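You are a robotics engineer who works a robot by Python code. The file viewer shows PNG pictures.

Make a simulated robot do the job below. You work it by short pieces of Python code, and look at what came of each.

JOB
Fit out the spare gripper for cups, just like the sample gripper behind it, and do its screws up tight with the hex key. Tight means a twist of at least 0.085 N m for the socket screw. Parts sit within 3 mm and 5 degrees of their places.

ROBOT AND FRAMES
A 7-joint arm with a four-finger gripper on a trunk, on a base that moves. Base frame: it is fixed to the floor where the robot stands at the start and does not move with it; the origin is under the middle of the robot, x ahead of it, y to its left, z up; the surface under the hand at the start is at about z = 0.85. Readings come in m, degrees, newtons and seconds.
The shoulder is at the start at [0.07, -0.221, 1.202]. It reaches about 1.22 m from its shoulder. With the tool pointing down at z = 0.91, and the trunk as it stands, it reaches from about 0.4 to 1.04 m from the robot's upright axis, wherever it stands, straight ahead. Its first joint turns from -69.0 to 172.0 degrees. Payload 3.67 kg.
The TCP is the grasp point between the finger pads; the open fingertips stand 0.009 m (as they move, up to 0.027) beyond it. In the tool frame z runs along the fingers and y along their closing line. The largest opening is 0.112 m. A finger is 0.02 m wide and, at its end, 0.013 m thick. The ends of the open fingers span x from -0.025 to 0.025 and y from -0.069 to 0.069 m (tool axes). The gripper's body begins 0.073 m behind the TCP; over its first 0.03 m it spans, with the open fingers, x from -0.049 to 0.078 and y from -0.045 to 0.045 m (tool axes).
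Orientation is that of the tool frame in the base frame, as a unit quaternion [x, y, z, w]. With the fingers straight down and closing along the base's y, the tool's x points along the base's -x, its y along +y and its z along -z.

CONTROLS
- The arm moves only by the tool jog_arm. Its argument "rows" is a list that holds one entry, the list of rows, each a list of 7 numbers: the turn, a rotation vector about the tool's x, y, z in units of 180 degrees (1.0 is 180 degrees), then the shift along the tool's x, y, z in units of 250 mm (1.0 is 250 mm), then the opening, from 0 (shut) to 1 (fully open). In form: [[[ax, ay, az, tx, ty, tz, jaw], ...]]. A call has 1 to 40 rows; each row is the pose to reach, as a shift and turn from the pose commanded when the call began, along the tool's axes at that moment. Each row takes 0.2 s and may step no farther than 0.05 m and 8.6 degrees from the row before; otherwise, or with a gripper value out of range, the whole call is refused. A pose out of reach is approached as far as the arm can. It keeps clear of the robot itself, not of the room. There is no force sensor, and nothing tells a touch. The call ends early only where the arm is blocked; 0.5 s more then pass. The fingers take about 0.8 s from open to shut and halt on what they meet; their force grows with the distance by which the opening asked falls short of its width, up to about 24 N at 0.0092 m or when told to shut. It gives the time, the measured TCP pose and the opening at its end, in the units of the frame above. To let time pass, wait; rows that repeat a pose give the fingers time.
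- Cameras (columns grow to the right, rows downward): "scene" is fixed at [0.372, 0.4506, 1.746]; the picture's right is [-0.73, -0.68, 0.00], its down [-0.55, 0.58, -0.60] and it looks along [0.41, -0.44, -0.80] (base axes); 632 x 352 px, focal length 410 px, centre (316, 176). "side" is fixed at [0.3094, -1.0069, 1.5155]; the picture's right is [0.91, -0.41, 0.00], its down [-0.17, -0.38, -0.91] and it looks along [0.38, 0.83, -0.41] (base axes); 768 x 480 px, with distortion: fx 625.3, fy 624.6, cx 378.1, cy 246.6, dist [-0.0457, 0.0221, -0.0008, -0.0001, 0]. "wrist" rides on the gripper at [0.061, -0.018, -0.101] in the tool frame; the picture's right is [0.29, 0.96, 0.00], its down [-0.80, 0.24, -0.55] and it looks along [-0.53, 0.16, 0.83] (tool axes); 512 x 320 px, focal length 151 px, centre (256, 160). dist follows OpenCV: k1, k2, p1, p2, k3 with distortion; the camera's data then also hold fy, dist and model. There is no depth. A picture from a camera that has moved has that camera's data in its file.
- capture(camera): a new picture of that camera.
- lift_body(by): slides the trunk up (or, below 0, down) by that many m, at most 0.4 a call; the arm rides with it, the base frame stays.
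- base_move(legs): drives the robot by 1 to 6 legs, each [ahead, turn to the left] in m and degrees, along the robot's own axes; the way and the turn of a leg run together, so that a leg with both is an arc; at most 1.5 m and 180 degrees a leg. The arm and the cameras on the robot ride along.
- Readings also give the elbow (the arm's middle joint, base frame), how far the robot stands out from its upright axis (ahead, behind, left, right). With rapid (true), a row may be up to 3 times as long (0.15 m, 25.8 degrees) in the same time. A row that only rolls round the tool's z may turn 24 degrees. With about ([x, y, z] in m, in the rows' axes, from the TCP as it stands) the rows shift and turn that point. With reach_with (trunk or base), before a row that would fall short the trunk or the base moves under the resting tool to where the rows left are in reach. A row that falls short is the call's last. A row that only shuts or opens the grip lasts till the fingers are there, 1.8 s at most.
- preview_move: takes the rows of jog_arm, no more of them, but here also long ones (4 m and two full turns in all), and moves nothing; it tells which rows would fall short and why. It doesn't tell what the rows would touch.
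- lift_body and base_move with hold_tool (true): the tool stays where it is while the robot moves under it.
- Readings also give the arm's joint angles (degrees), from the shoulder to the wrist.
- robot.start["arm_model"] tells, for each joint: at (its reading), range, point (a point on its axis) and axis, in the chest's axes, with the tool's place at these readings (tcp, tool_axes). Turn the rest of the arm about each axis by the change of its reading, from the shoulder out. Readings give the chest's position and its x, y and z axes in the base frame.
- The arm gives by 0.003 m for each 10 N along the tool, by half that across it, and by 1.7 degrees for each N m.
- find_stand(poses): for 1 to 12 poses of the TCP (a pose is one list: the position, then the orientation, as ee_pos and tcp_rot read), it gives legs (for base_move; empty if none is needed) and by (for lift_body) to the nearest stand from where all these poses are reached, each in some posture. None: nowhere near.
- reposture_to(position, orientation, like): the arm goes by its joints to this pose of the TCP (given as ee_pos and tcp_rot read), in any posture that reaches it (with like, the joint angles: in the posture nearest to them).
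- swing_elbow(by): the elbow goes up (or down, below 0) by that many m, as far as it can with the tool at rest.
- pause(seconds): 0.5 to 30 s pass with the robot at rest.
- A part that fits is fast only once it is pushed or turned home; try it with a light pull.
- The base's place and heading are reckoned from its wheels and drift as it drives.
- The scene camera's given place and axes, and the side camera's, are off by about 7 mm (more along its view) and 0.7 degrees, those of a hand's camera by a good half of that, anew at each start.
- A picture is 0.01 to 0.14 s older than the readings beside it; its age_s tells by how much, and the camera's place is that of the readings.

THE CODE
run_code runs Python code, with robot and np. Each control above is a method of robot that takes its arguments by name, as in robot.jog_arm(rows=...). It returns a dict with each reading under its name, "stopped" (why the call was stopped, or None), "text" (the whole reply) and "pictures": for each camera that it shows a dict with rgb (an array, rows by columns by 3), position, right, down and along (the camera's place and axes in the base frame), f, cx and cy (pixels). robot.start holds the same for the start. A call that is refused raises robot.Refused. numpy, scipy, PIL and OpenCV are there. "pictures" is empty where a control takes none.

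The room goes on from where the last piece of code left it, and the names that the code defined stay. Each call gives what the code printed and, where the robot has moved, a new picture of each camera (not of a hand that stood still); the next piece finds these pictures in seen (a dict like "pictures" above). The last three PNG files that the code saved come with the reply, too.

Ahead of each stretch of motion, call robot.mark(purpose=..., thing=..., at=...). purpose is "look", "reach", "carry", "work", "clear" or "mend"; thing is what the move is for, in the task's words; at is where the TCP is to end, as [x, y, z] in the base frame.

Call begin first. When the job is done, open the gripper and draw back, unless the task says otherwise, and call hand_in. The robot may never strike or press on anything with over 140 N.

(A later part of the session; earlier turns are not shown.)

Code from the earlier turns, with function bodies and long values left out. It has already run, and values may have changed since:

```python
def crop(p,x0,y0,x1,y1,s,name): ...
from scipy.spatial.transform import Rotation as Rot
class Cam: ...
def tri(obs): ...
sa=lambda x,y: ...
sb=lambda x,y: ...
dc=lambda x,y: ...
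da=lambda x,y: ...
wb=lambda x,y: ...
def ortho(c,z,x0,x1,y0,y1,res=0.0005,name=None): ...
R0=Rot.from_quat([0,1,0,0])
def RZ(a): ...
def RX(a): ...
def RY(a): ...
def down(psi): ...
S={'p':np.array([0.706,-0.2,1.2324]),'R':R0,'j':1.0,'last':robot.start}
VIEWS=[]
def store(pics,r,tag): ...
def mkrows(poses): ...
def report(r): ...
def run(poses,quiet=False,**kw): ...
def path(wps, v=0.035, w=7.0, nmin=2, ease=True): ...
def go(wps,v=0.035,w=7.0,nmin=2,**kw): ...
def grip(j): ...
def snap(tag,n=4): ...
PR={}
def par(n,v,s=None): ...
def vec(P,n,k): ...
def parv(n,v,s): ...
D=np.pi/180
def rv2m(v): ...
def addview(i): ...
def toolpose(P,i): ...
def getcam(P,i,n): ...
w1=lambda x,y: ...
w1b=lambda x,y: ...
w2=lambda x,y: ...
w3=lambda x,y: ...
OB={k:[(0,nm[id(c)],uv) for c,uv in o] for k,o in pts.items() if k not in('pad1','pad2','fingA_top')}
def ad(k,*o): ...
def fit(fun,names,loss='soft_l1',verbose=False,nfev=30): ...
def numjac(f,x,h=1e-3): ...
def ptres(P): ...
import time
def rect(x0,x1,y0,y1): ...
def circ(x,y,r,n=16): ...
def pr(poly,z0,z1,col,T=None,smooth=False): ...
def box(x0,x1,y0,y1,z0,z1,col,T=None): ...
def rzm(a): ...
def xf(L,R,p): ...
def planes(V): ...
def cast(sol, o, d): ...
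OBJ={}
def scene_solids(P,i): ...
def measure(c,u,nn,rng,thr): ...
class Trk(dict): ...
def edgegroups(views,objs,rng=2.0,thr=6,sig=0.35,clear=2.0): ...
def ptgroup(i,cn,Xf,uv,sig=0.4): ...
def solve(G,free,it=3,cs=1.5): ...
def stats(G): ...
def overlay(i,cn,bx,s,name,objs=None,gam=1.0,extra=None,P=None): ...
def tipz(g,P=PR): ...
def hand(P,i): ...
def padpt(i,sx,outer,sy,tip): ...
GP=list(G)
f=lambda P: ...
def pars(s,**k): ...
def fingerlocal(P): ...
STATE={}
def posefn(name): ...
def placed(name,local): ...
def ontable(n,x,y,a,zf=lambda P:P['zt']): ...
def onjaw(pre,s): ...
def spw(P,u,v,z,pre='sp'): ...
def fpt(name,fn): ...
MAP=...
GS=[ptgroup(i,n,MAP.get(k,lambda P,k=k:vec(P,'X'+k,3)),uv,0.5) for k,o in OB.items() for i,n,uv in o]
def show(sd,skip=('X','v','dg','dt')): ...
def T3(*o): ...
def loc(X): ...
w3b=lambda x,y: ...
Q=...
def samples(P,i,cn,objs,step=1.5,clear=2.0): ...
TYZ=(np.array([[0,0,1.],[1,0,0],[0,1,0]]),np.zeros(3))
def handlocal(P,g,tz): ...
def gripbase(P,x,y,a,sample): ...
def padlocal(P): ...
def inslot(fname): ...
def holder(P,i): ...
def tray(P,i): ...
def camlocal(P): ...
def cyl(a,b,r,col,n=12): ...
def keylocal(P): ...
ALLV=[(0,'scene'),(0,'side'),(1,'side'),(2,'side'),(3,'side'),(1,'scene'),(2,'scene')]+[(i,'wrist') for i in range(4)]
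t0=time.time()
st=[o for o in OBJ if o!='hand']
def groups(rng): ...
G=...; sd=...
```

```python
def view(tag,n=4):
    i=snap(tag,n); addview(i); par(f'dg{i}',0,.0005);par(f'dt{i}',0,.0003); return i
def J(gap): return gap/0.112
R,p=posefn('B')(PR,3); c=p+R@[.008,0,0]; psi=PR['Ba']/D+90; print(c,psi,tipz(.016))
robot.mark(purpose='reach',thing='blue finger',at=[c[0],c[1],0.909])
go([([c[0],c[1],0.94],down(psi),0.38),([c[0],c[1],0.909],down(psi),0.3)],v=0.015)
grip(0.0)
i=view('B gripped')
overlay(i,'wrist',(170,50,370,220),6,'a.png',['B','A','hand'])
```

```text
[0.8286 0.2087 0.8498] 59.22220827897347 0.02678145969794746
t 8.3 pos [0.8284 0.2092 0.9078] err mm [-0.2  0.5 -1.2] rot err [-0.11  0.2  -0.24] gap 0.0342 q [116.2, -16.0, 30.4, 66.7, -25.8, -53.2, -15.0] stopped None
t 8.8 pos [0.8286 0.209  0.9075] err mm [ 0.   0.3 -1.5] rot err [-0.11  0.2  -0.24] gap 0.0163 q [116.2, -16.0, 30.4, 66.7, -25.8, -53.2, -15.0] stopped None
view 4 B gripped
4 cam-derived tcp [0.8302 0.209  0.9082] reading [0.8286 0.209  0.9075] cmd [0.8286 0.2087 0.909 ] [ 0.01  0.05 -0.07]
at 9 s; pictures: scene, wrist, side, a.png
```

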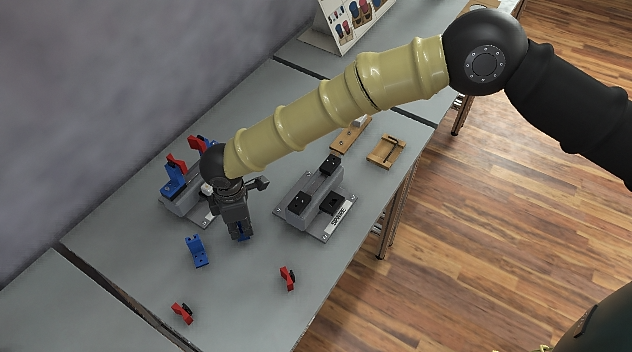

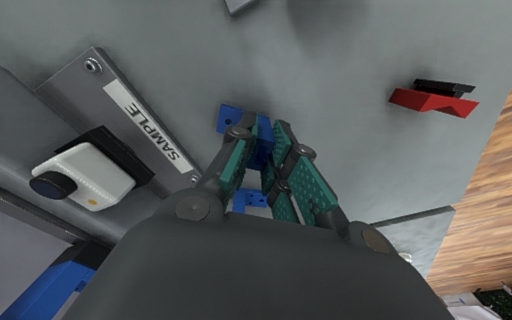

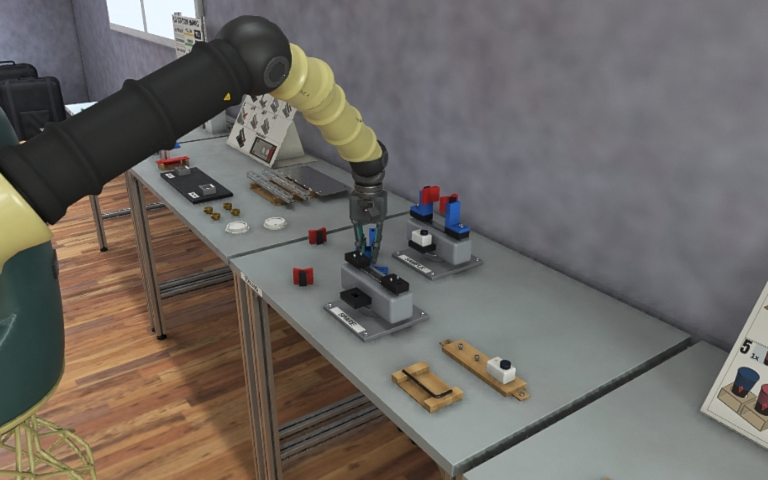

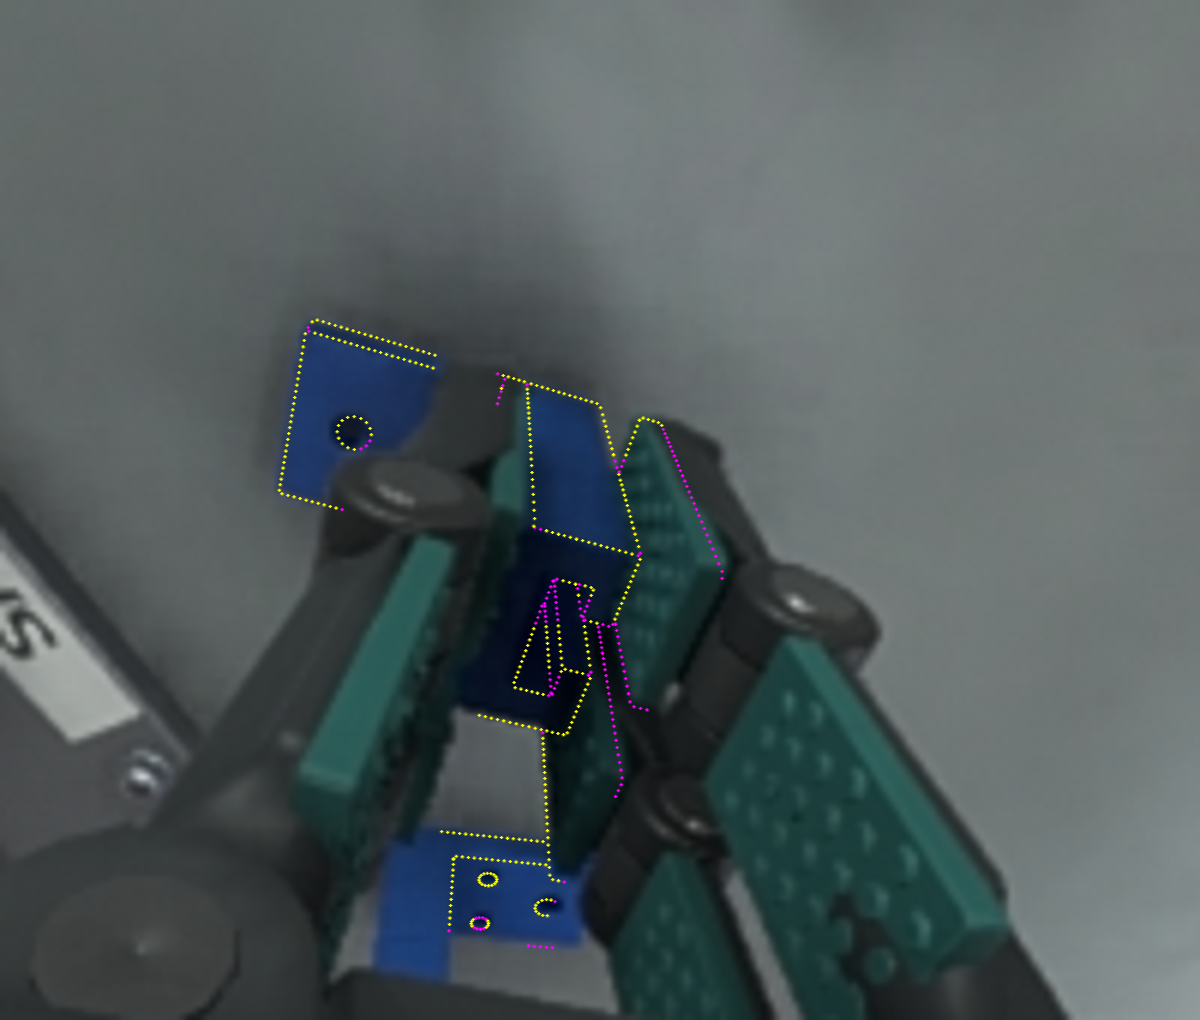

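```python
def inhand(name,i,tag=None,sig=[.001]*3+[1*D]*3,T=None):
    tag=tag or f'ih{name}{i}_'; R,p=T or posefn(name)(PR,i); pt,Rt=toolpose(PR,i); Rl=Rt.T@R; pl=Rt.T@(p-pt); parv(tag,np.zeros(6),sig)
    def rel(P):
        d=vec(P,tag,6); return rv2m(d[3:])@Rl,pl+d[:3]
    def f(P,k):
        pt,Rt=toolpose(P,k); a,b=rel(P); return Rt@a,pt+Rt@b
    f.rel=rel; STATE[name].append((i,f)); return f
def toolfor(rel,T):
    a,b=rel; Rt=T[0]@a.T; return T[1]-Rt@b,Rot.from_matrix(Rt)
def refit(ids,objs=None,free=None,rngs=(3,2,1.5),cams=('wrist','side','scene'),extra=[],q=False):
    objs=objs or [o for o in OBJ]
    pre=tuple(f'v{i}_' for i in ids)+('ih',)
    fr=free or (lambda n:False)
    for rng in rngs:
        G=edgegroups([(i,c) for i in ids for c in cams],[o for o in objs if o!='hand'],rng)+edgegroups([(i,c) for i in ids for c in cams],['hand'],rng,sig=.7)
        sd=solve(G+extra,lambda n:n.startswith(pre) or n in[f'dg{i}' for i in ids]+[f'dt{i}' for i in ids] or fr(n),it=2)
    if not q:
        stats([f for f in G if f.tag[1]=='wrist']); show(sd,skip=('X',))
    return G
hB=inhand('B',4)
refit([4],cams=('wrist',))
TB=onjaw('sp',-1)(PR,0); p,R=toolfor(hB.rel(PR),TB); print(p,(R*R0.inv()).as_rotvec()/D)
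robot.mark(purpose='carry',thing='blue finger',at=list(p))
go([([0.827,0.203,0.965],down(56),0),([0.81,0.13,1.04],down(38),0),(p+[0.004,0.02,0.03],down(12),0),(p+[0,0,0.012],R,0)])
i=view('B over jaw')
refit([4,5],cams=('wrist',))
overlay(i,'wrist',(170,50,370,220),6,'a.png');overlay(i,'side',(360,220,440,310),10,'b.png')
```

```text
4wr:spare n20 0.20; 4wr:sample n320 0.13; 4wr:A n64 0.20; 4wr:B n144 0.16; 4wr:P1 n184 0.20; 4wr:sacam n123 0.48; 4wr:hand n42 0.36
v4_0 0.10±0.06 | v4_1 -0.87±0.02 | v4_2 1.11±0.03 | v4_3 2.24±0.39 | v4_4 -1.88±0.39 | v4_5 -1.63±0.13 | dg4 0.51±0.20 | dt4 0.39±0.26 | ihB4_0 -0.41±0.18 | ihB4_1 -0.75±0.09 | ihB4_2 1.01±0.34 | ihB4_3 4.42±3.21 | ihB4_4 2.41±2.65 | ihB4_5 -0.00±3.53
[ 0.7719 -0.0274  1.0166] [0.3849 0.1013 9.5649]
t 11.8 pos [ 0.7725 -0.0278  1.0288] err mm [ 0.6 -0.4  0.2] rot err [-0.25 -0.24  0.08] gap 0.0 q [138.1, -2.8, 19.0, 95.3, -14.7, -44.7, 17.1] stopped None
view 5 B over jaw
5 cam-derived tcp [ 0.7713 -0.028   1.0283] reading [ 0.7725 -0.0278  1.0288] cmd [ 0.7719 -0.0274  1.0286] [ 0.1   0.06 -0.14]
4wr:spare n21 0.17; 4wr:sample n321 0.14; 4wr:A n64 0.20; 4wr:B n138 0.22; 4wr:P1 n184 0.20; 4wr:sacam n123 0.49; 5wr:spare n334 0.23; 5wr:A n41 0.14; 5wr:B n31 1.00; 5wr:P1 n130 0.16; 5wr:P2 n64 0.13; 5wr:holder n82 0.16; 5wr:tray n171 0.16; 5wr:cam n95 0.27; 5wr:key n3 0.24; 5wr:S1 n15 0.35; 5wr:S2 n15 0.35; 4wr:hand n42 0.36; 5wr:hand n14 0.19
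v4_0 0.10±0.06 | v4_1 -0.87±0.02 | v4_2 1.12±0.03 | v4_3 2.18±0.39 | v4_4 -1.90±0.39 | v4_5 -1.65±0.13 | dg4 0.51±0.20 | dt4 0.39±0.26 | ihB4_0 -0.31±0.17 | ihB4_1 -0.65±0.08 | ihB4_2 1.01±0.33 | ihB4_3 0.53±3.10 | ihB4_4 4.14±2.60 | ihB4_5 -1.85±3.46 | v5_0 -0.82±0.08 | v5_1 -0.59±0.07 | v5_2 -0.21±0.04 | v5_3 0.64±0.23 | v5_4 1.80±0.49 | v5_5 -2.37±0.13 | dg5 0.32±0.29 | dt5 -0.04±0.30
at 12 s; pictures: scene, wrist, side, a.png, b.png
```

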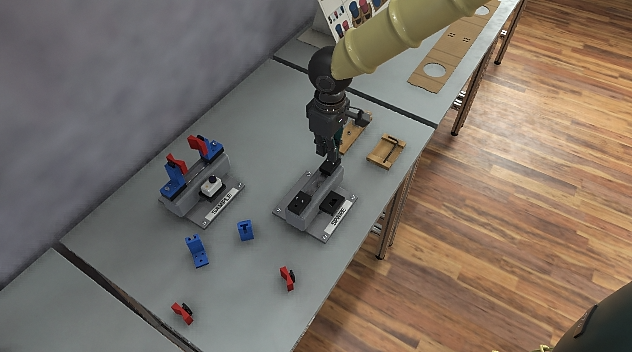

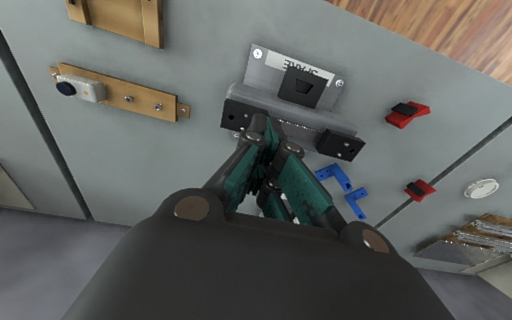

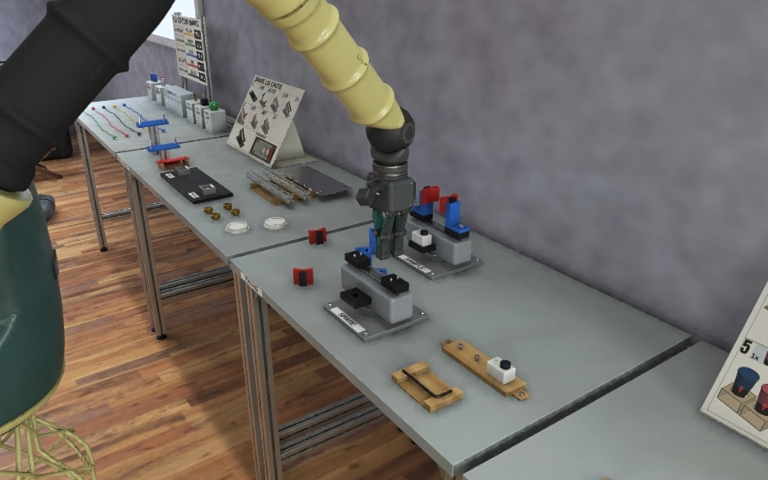

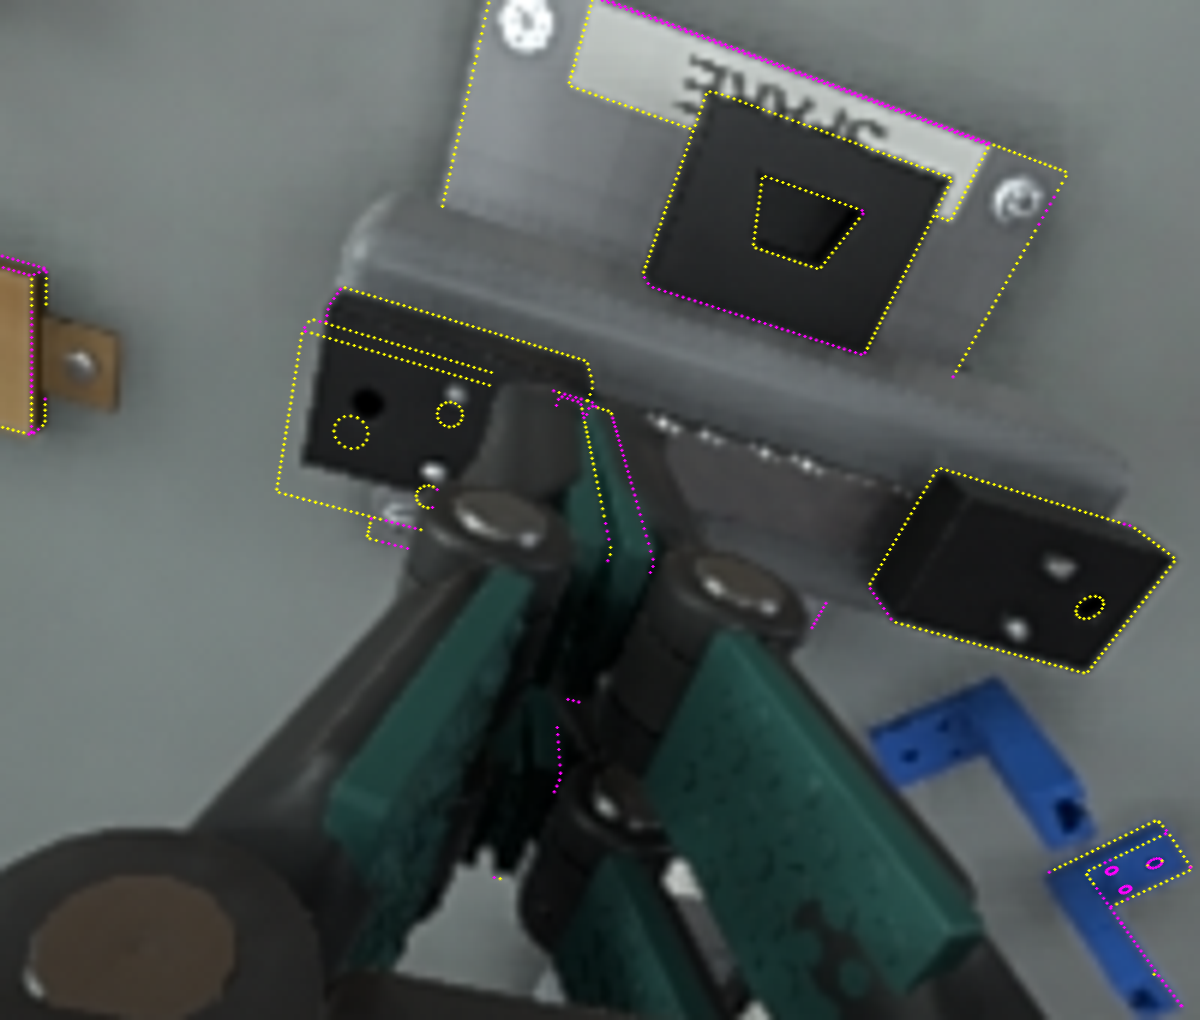

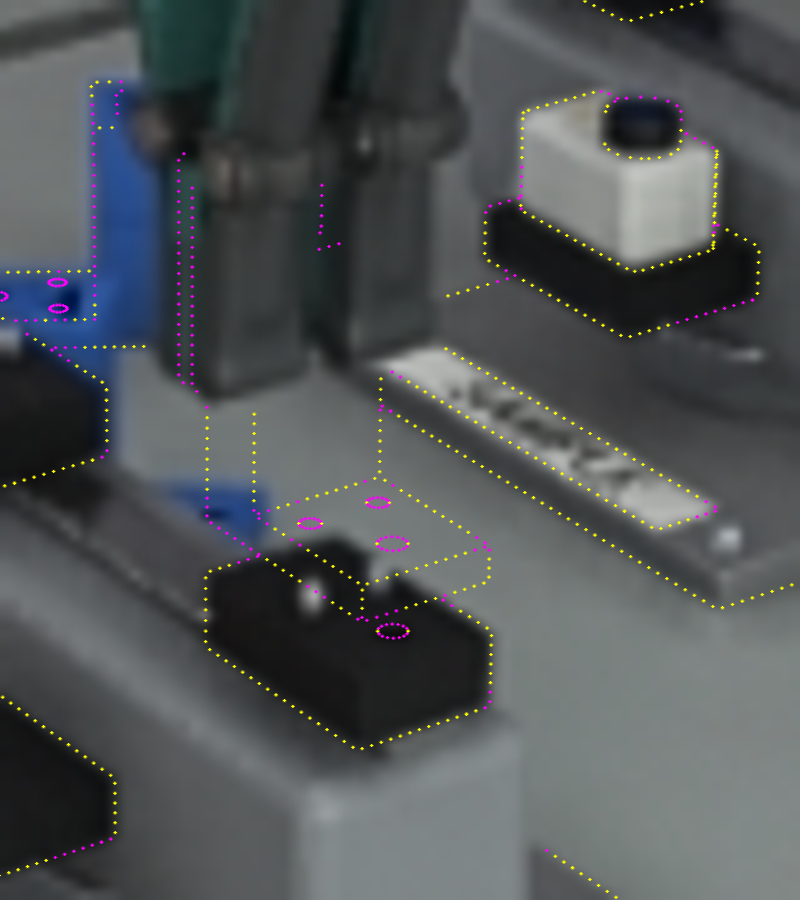

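```python
print(S['last']['text'])
STATE['B'].append((5,ontable('B2',.8145,.2000,-33)))
overlay(5,'scene',(215,205,275,255),14,'a.png',['B'])
crop(VIEWS[4]['pics']['side'],340,180,400,280,11,'b.png')
crop(VIEWS[4]['pics']['scene'],210,190,275,255,14,'c.png')
```

```text
t: 11.8
ee_pos: [0.7725, -0.0278, 1.0288]
tcp_rot: [-0.084, 0.996, 0.001, 0.001]
finger_gap: 0.0
joint angles: [138.1, -2.8, 19.0, 95.3, -14.7, -44.7, 17.1]
elbow: [0.4423, -0.183, 1.5623]
joints allow a turn about the tool's z of: [60.0, -220.0]
trunk travel left (down, up): [-0.65, 0.19]
robot x, y, heading: [-0.0007, 0.0046, 0.1]
stands out: [0.84, 0.28, 0.3, 0.3]
chest position: [0.0005, -0.0003, 1.2013]
chest axes: [[1.0, -0.0001, 0.0], [0.0001, 1.0, -0.0001], [0.0, 0.0001, 1.0]]
at 12 s; pictures: a.png, b.png, c.png
```

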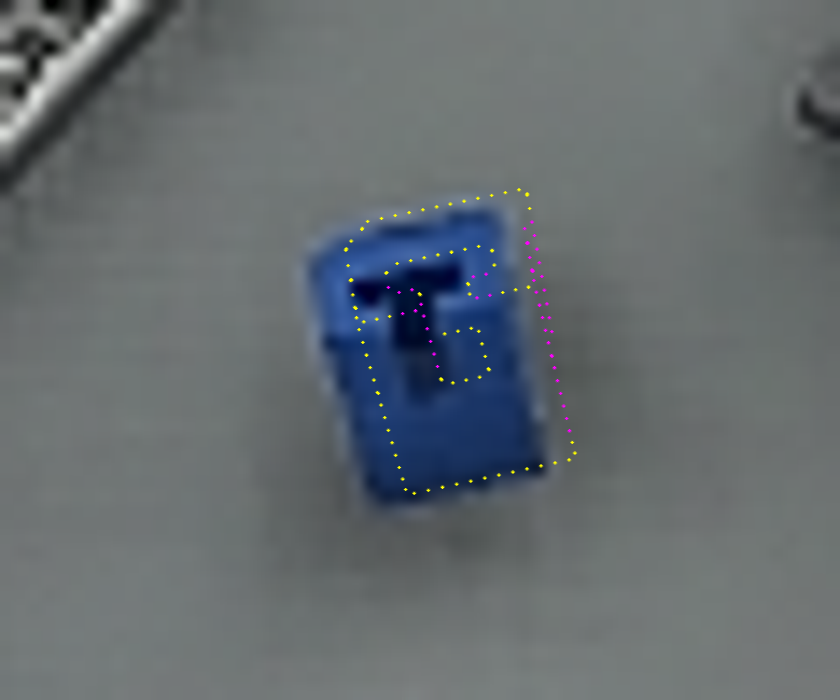

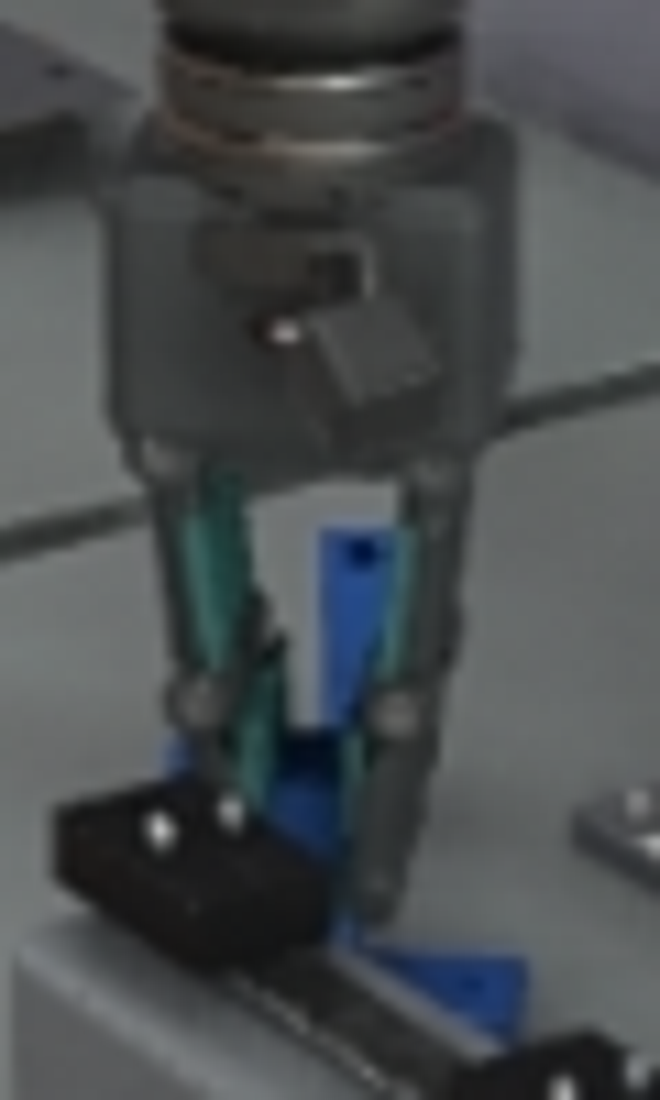

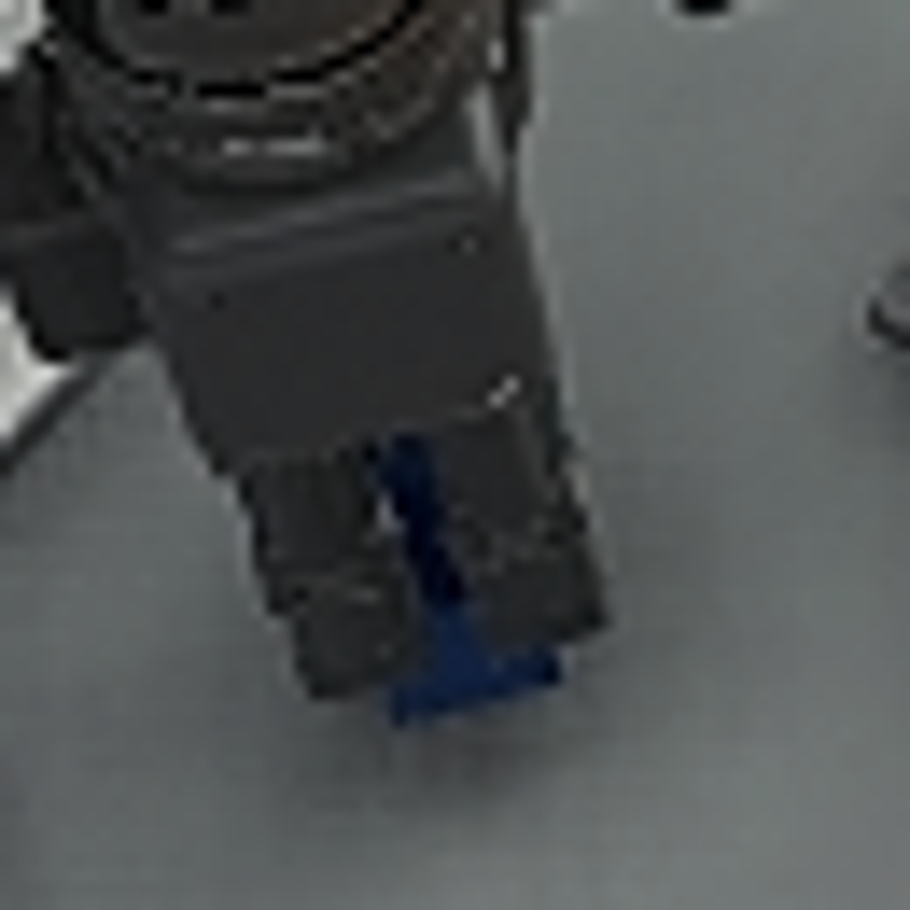

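```python
PR['B2x']+=0.004;PR['B2y']+=0.006
refit([5],objs=['B'],free=lambda n:n.startswith('B2'),rngs=(4,3,2),q=True)
def globalfit(wr,fixed,handv,rngs=(2,1.5),free=lambda n:True):
    st=[o for o in OBJ if o!='hand']
    for rng in rngs:
        G=edgegroups([(i,c) for i in fixed for c in('scene','side')]+[(i,'wrist') for i in wr],st,rng)+edgegroups([(i,'wrist') for i in wr]+[(i,'side') for i in handv],['hand'],rng,sig=.7)
        sd=solve(G+GS+GP,free,it=2)
    return G,sd
G,sd=globalfit(range(6),[0,5],range(6))
show(sd)
for i in range(6):
    p,R=toolpose(PR,i);V=VIEWS[i];print(i,'true-cmd',((p-V['pc'])*1e3).round(2),((Rot.from_matrix(R)*V['Rc'].inv()).as_rotvec()/D).round(2),'true-read',((p-V['p'])*1e3).round(2),'true-avg',(vec(PR,f'v{i}_',6)*1e3).round(2))
overlay(5,'scene',(215,205,275,255),14,'a.png',['B']);overlay(5,'wrist',(300,120,400,230),9,'b.png')
```

```text
scene0 0.33±0.77 | scene1 -9.10±0.70 | scene2 -1.64±0.92 | scene3 0.21±0.48 | scene4 3.55±0.63 | scene5 -0.67±0.92 | side0 -3.60±1.05 | side1 -5.43±1.06 | side2 -4.23±0.74 | side3 6.24±0.28 | side4 -1.31±0.29 | side5 5.54±0.87 | he0 -0.29±0.18 | he1 -4.21±0.12 | he2 -2.67±0.47 | he3 -5.98±0.69 | he4 0.38±0.74 | he5 -2.30±0.88 | padxi 5.52±0.08 | padxo 24.18±0.09 | padL 46.87±0.18 | padT 2.59±0.80 | gap0 1.42±0.22 | hL 61.17±3.08 | hy 18.14±1.34 | hz 27.84±0.50 | zt 850.02±0.53 | plh 10.25±0.08 | plw 79.02±0.08 | plu 79.11±0.08 | jz 107.98±0.12 | jt 16.30±0.09 | jw 15.58±0.04 | j0 41.25±0.06 | j1 92.42±0.11 | hv 81.97±0.11 | pv 65.92±0.12 | pu 8.10±0.23 | bru0 -67.76±0.08 | brv 27.64±0.04 | brz 60.19±0.11 | brt 13.89±0.11 | lu0 -78.85±0.11 | lu1 -59.83±0.08 | lv 54.93±0.07 | tru0 -56.69±0.10 | tru1 -42.89±0.09 | trw0 12.62±0.18 | trw1 8.23±0.15 | hr 2.86±0.06 | pinr 1.70±1.00 | pinh 6.00±1.00 | spx 763.47±0.20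 | spy 20.90±0.21 | sax 1006.60±0.31 | say 196.27±0.35 | spa 173.04±0.92 | saa 173.01±1.02 | fL 51.70±0.10 | fw 14.85±0.04 | ft 7.52±0.09 | fU 15.98±0.07 | fH 59.89±0.13 | fpx 24.97±0.10 | fhx 40.79±0.11 | fpy 8.00±0.10 | s0 4.14±0.15 | s1 9.89±0.11 | sw 8.93±0.12 | sn 4.00±0.10 | sd 26.18±0.58 | fpr 2.19±0.06 | fhr 3.03±0.06 | Bx 821.75±0.24 | By 213.07±0.30 | Ba -534.88±3.10 | Ax 889.38±0.30 | Ay 303.45±0.39 | Aa 2751.86±3.60 | scu 69.46±0.18 | scz 10.96±0.40 | pinz 3.79±0.41 | sascz 13.62±0.78 | bru1 -28.53±0.15 | pW 21.83±0.04 | pT 13.84±0.05 | pN 6.01±0.08 | pH 35.54±0.08 | rn 2.98±0.11 | r0 4.85±0.08 | r1 9.49±0.05 | rw 7.99±0.05 | P1x 667.43±0.25 | P1y 209.54±0.29 | P1a -1953.61±1.61 | P2x 777.02±0.36 | P2y 416.16±0.44 | P2a -1491.41±4.42 | pz 34.57±0.14 | pdx -0.21±0.12 | hu0 25.72±0.13 | hu1 73.64±0.15 | hv0 -355.17±0.35 | hv1 -184.57±0.21 | hh 9.88±0.09 | tu0 -104.73±0.17 | tu1 -35.41±0.10 | tv0 -314.36±0.29 | tv1 -204.93±0.19 | trw 18.82±0.09 | trh 13.57±0.08 | tfh 4.48±0.13 | cw 12.18±0.05 | cl 22.85±0.04 | ch 25.16±0.08 | lr 8.93±0.04 | lh 7.94±0.13 | lo -9.00±0.05 | cu 50.43±0.13 | cv -314.69±0.30 | cbu -49.66±0.10 | tra 1.65±0.98 | kL 91.44±0.24 | kS 32.59±0.18 | kr 2.55±0.03 | Kx 733.00±0.40 | Ky -293.14±0.36 | Ka 179.89±2.15 | su 50.26±0.15 | sv1 -209.02±0.24 | sv2 -254.07±0.26 | sz 19.36±0.19 | shr 3.38±0.09 | shh 3.19±0.45 | ihB4_0 -0.35±0.24 | ihB4_1 -0.77±0.13 | ihB4_2 0.56±0.56 | ihB4_3 3.16±3.53 | ihB4_4 1.65±2.89 | ihB4_5 -0.70±3.68 | B2x 816.44±0.26 | B2y 205.98±0.32 | B2a -567.92±7.15
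0 true-cmd [ 0.39 -0.74 -0.45] [-0.03  0.03 -0.05] true-read [ 0.39 -0.64 -0.45] true-avg [ 0.19 -0.22 -0.17  0.1   0.97 -0.78]
1 true-cmd [ 0.29 -0.6  -0.06] [0.26 0.11 0.2 ] true-read [-0.11  0.8  -0.26] true-avg [ 0.24  0.73 -0.22 -2.17  0.73  0.28]
2 true-cmd [ 0.05 -1.12  0.11] [-0.08 -0.13 -0.18] true-read [-0.45 -0.72 -0.09] true-avg [ 0.13 -0.62 -0.04  1.23 -0.17  1.3 ]
3 true-cmd [ 0.17  0.43 -0.55] [ 0.08 -0.07 -0.29] true-read [0.67 0.93 0.35] true-avg [-0.09  1.03 -0.03  3.04 -2.33  0.37]
4 true-cmd [ 0.96 -0.1  -0.34] [ 0.03  0.12 -0.33] true-read [ 0.96 -0.43  1.16] true-avg [ 0.18 -0.42  0.8   2.34 -1.82 -0.98]
5 true-cmd [-0.62 -0.91 -0.44] [-0.14 -0.1  -0.06] true-read [-1.22 -0.52 -0.62] true-avg [-0.65 -0.44 -0.35  1.08  1.82 -1.27]
at 12 s; pictures: a.png, b.png
```

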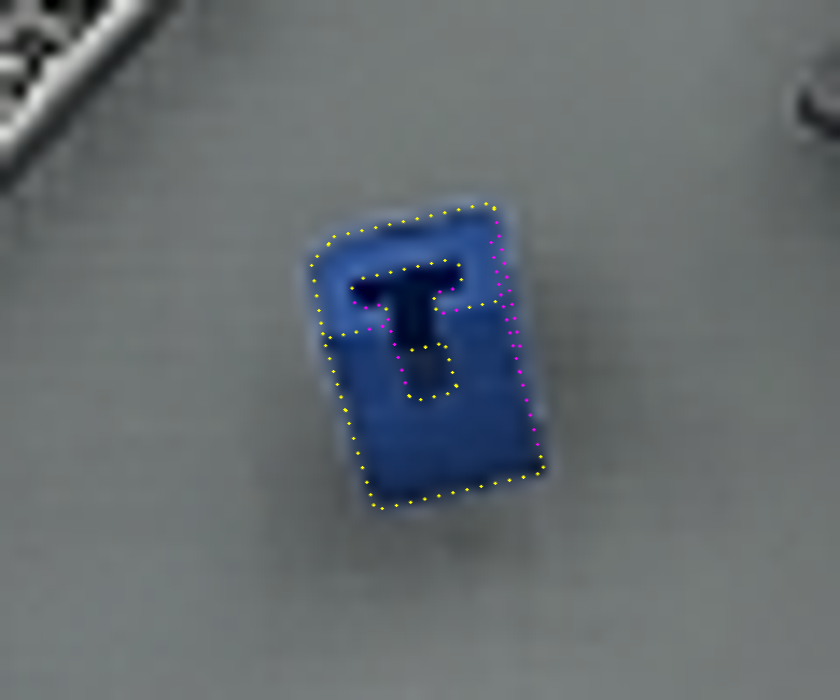

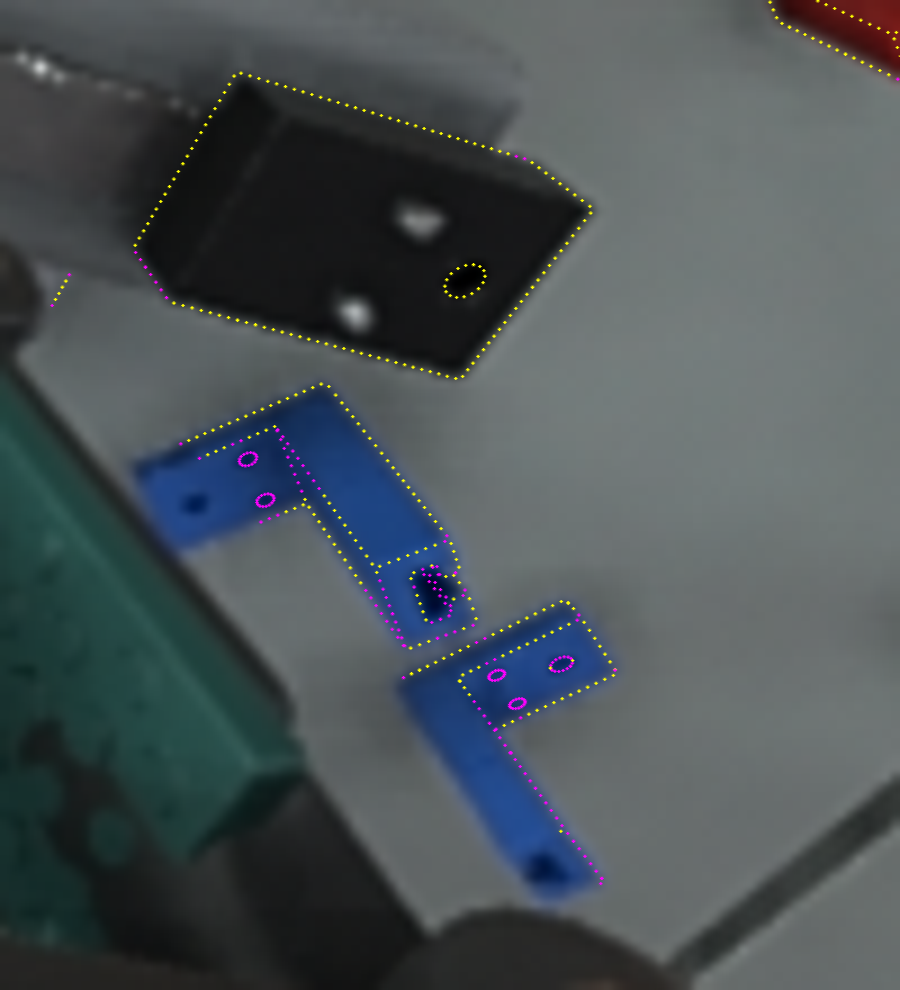

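```python
R,p=posefn('B')(PR,5); c=p+R@[.008,0,0]; psi=PR['B2a']/D+90; print(c,psi)
robot.mark(purpose='mend',thing='blue finger that slipped out',at=[c[0],c[1],0.902])
go([([0.80,0.10,1.025],down(35),0.3),([c[0]-.002,c[1]-.008,0.975],down(psi-1),0.35),([c[0],c[1],0.94],down(psi),0.35),([c[0],c[1],0.902],down(psi),0.3)],v=0.03)
r=run([(S['p'],S['R'],0.0)]*5)
i=view('B gripped again')
overlay(i,'wrist',(170,50,370,220),6,'a.png',['B','A','hand']);crop(VIEWS[i]['pics']['side'],340,180,400,280,11,'b.png')
```

```text
[0.8232 0.2017 0.85  ] 57.46037050361576
t 15.5 pos [0.8238 0.2023 0.9023] err mm [0.6 0.6 0.3] rot err [-0.06  0.1  -0.07] gap 0.0335 q [116.4, -15.7, 30.1, 68.3, -26.1, -52.0, -13.2] stopped None
t 17.1 pos [0.824  0.2022 0.9021] err mm [0.8 0.5 0.1] rot err [-0.06  0.1  -0.07] gap 0.0162 q [116.4, -15.6, 30.1, 68.3, -26.1, -52.0, -13.2] stopped None
view 6 B gripped again
6 cam-derived tcp [0.8245 0.201  0.902 ] reading [0.824  0.2022 0.9021] cmd [0.8232 0.2017 0.902 ] [-0.07 -0.01  0.01]
at 17 s; pictures: scene, wrist, side, a.png, b.png
```

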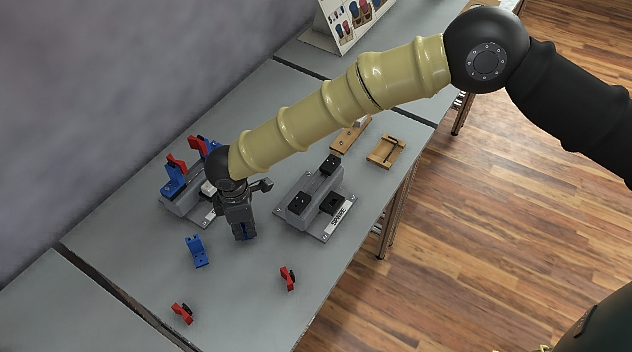

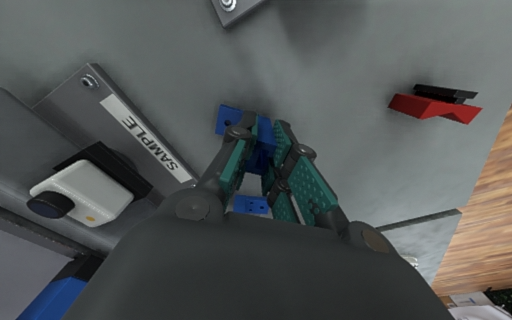

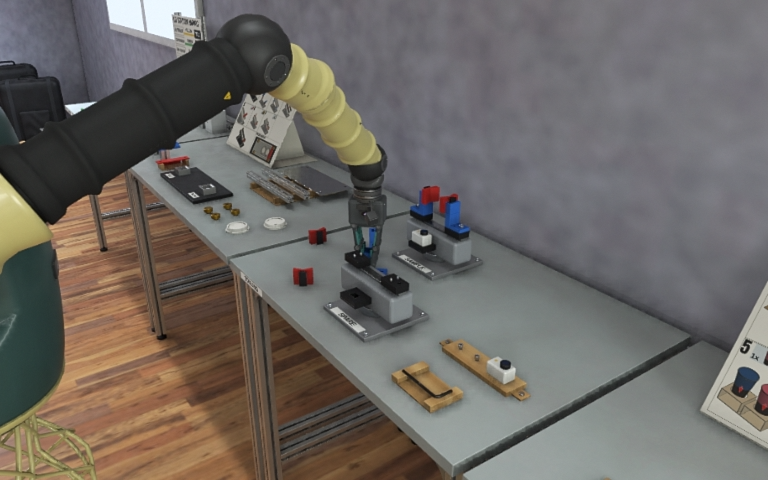

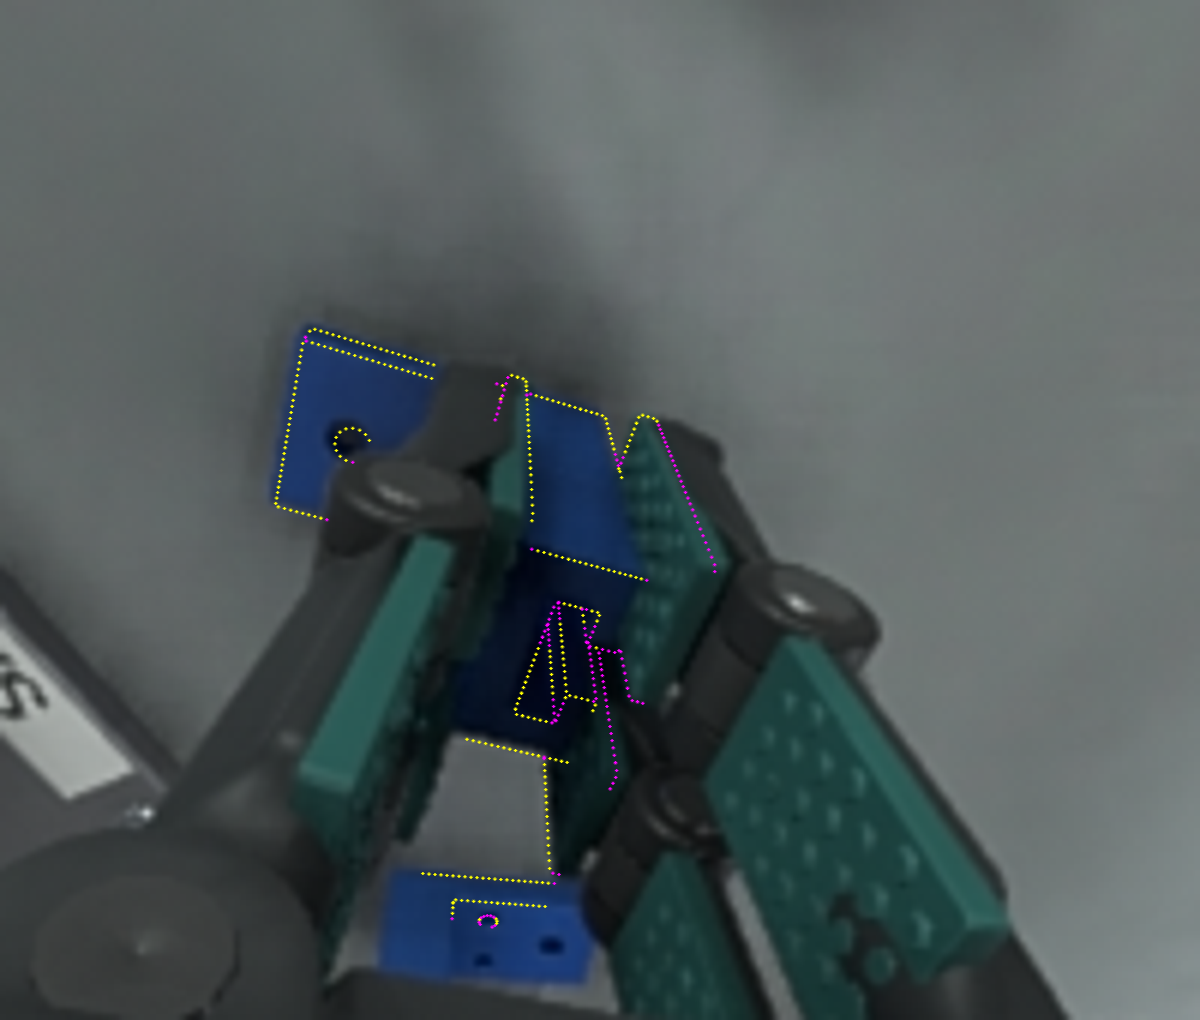

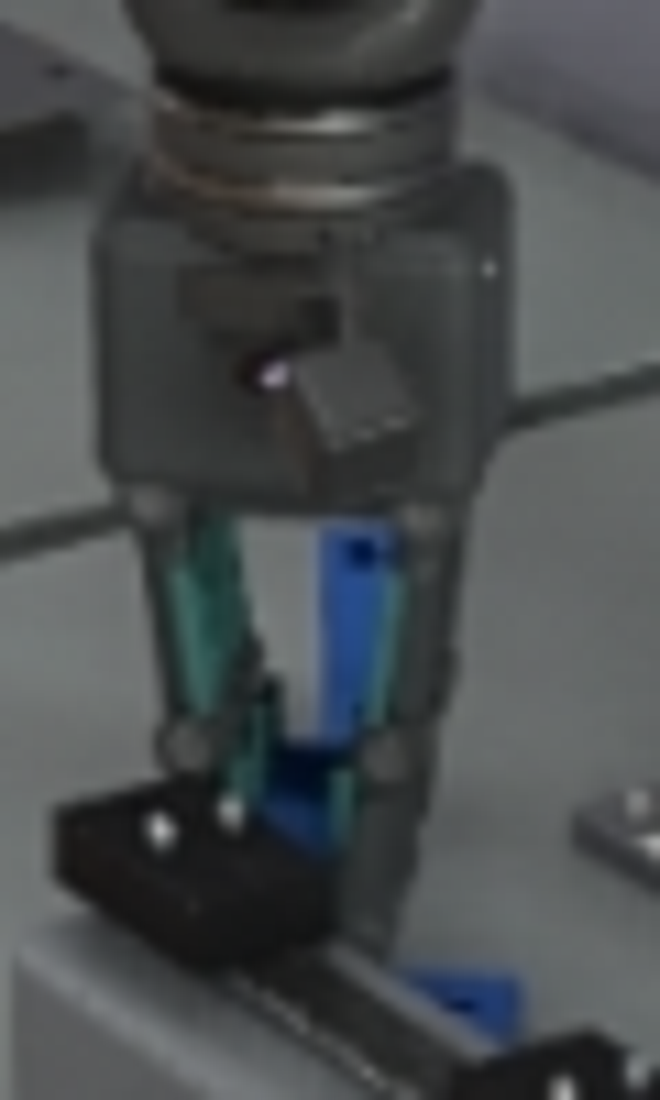

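```python
hB=inhand('B',6)
refit([6],cams=('wrist',))
robot.mark(purpose='carry',thing='blue finger',at=[0.772,-0.027,1.01])
go([(S['p']+[0,0,0.03],None,0.0)],v=0.01)
i=view('B lifted')
hB7=inhand('B',7); refit([7],cams=('wrist',))
print(hB.rel(PR)[1],hB7.rel(PR)[1])
overlay(i,'wrist',(170,50,370,220),6,'a.png',['B','A','hand'])
```

```text
6wr:spare n40 0.13; 6wr:sample n290 0.10; 6wr:A n38 0.27; 6wr:B n161 0.17; 6wr:P1 n170 0.20; 6wr:sacam n82 0.28; 6wr:hand n37 0.37
v6_0 0.62±0.05 | v6_1 0.49±0.02 | v6_2 0.01±0.03 | v6_3 -0.02±0.40 | v6_4 -0.71±0.34 | v6_5 0.02±0.14 | dg6 0.64±0.21 | dt6 0.14±0.28 | ihB6_0 0.52±0.16 | ihB6_1 -1.25±0.08 | ihB6_2 0.23±0.29 | ihB6_3 4.92±2.59 | ihB6_4 1.71±2.36 | ihB6_5 5.12±3.21
t 18.6 pos [0.8237 0.2022 0.9319] err mm [ 0.5  0.5 -0.1] rot err [-0.06  0.1  -0.07] gap 0.0159 q [118.4, -14.6, 31.8, 69.0, -26.7, -53.8, -12.8] stopped None
view 7 B lifted
7 cam-derived tcp [0.8244 0.2001 0.9315] reading [0.8237 0.2022 0.9319] cmd [0.8232 0.2017 0.932 ] [-0.09 -0.02 -0.07]
7wr:spare n63 0.46; 7wr:sample n283 0.09; 7wr:A n67 0.15; 7wr:B n148 0.16; 7wr:P1 n116 0.20; 7wr:sacam n101 0.16; 7wr:hand n35 0.27
v7_0 -0.31±0.07 | v7_1 0.70±0.03 | v7_2 -0.55±0.03 | v7_3 2.70±0.47 | v7_4 -1.48±0.43 | v7_5 0.53±0.18 | dg7 0.85±0.22 | dt7 0.12±0.27 | ihB7_0 -0.18±0.16 | ihB7_1 0.04±0.08 | ihB7_2 0.28±0.28 | ihB7_3 0.28±2.53 | ihB7_4 -0.29±2.31 | ihB7_5 -2.80±3.22
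[0.0009 0.0076 0.0523] [0.0007 0.0077 0.0526]
at 19 s; pictures: scene, wrist, side, a.png
```

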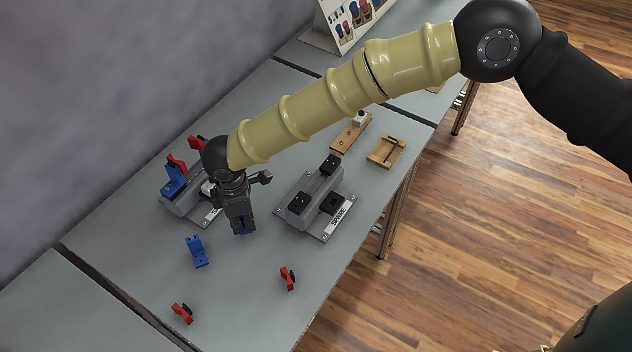

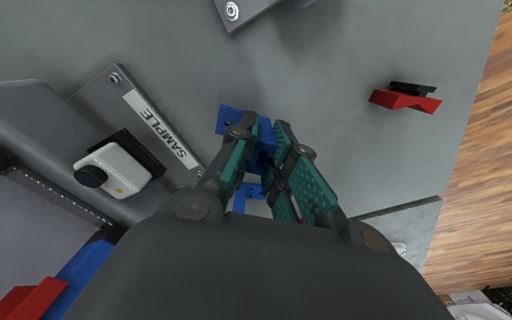

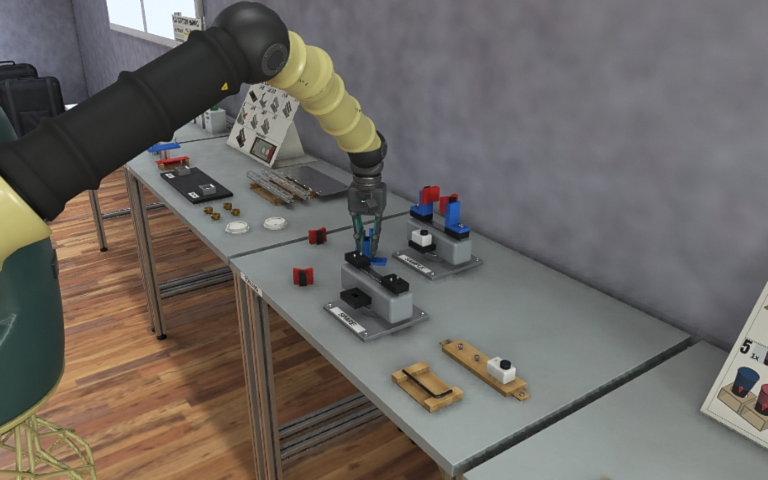

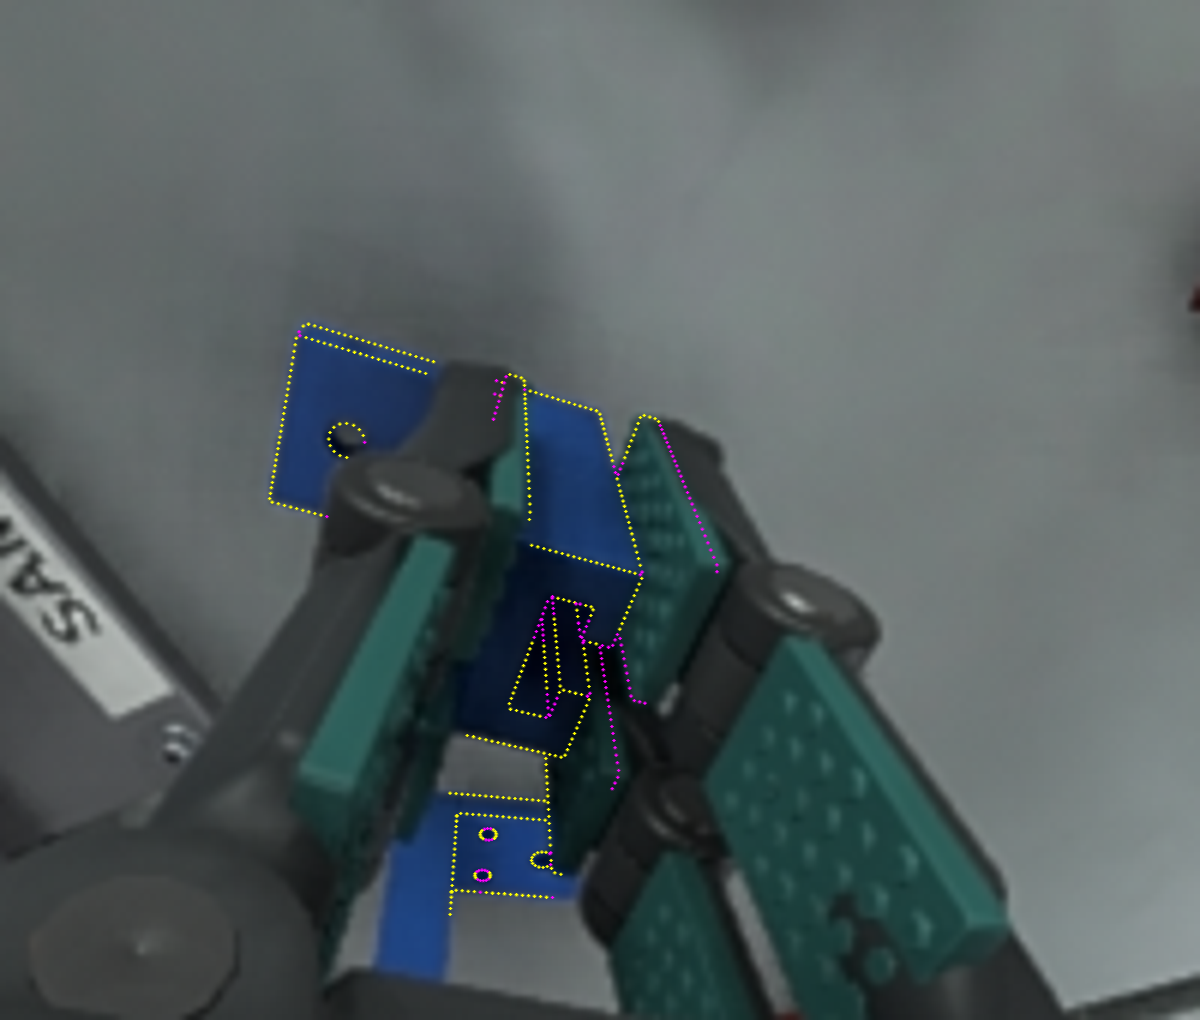

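```python
hB=hB7
TB=onjaw('sp',-1)(PR,0); p,R=toolfor(hB.rel(PR),TB); print(p,(R*R0.inv()).as_rotvec()/D)
go([([0.82,0.185,0.985],down(52),0),([0.805,0.12,1.035],down(37),0),(p+[0.004,0.02,0.028],down(13),0),(p+[0,0,0.012],R,0)],v=0.02,w=5)
i=view('B over jaw')
hB=inhand('B',i)
refit([i])
def misfit(name,i,T):
    R,p=posefn(name)(PR,i); print(name,'off target: mm (own axes)',(T[0].T@(p-T[1])*1e3).round(2),'deg',(Rot.from_matrix(T[0].T@R).as_rotvec()/D).round(2))
def herr(i):
    p,R=toolpose(PR,i);V=VIEWS[i];print(i,'true-cmd',((p-V['pc'])*1e3).round(2),((Rot.from_matrix(R)*V['Rc'].inv()).as_rotvec()/D).round(2))
misfit('B',i,TB);herr(i)
overlay(i,'wrist',(170,50,370,220),6,'a.png');overlay(i,'side',(360,220,440,310),10,'b.png')
```

```text
[ 0.7727 -0.0272  1.0105] [0.3263 0.0741 9.9786]
t 22.4 pos [ 0.7723 -0.028   1.0226] err mm [-0.4 -0.8  0.1] rot err [ 0.02 -0.07  0.23] gap 0.0159 q [137.5, -2.8, 18.9, 94.9, -14.6, -44.5, 16.3] stopped None
view 8 B over jaw
8 cam-derived tcp [ 0.7718 -0.0291  1.0223] reading [ 0.7723 -0.028   1.0226] cmd [ 0.7727 -0.0272  1.0225] [ 0.09  0.12 -0.04]
8wr:spare n345 0.16; 8wr:A n35 0.13; 8wr:B n151 0.14; 8wr:P1 n135 0.15; 8wr:P2 n64 0.11; 8wr:holder n125 0.15; 8wr:tray n155 0.16; 8wr:cam n105 0.25; 8wr:S1 n15 0.24; 8wr:S2 n16 0.25; 8wr:hand n36 0.25
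v8_0 1.59±0.07 | v8_1 0.63±0.06 | v8_2 -0.30±0.04 | v8_3 -0.14±0.22 | v8_4 1.92±0.45 | v8_5 -2.71±0.12 | dg8 0.74±0.21 | dt8 -0.01±0.26 | ihB8_0 0.55±0.13 | ihB8_1 0.10±0.07 | ihB8_2 -0.62±0.18 | ihB8_3 -7.56±2.10 | ihB8_4 2.35±2.14 | ihB8_5 -3.19±3.02
B off target: mm (own axes) [ 0.73  0.17 12.25] deg [-0.22  0.51  0.24]
8 true-cmd [ 0.95 -0.75 -0.39] [0.06 0.1  0.06]
at 22 s; pictures: scene, wrist, side, a.png, b.png
```

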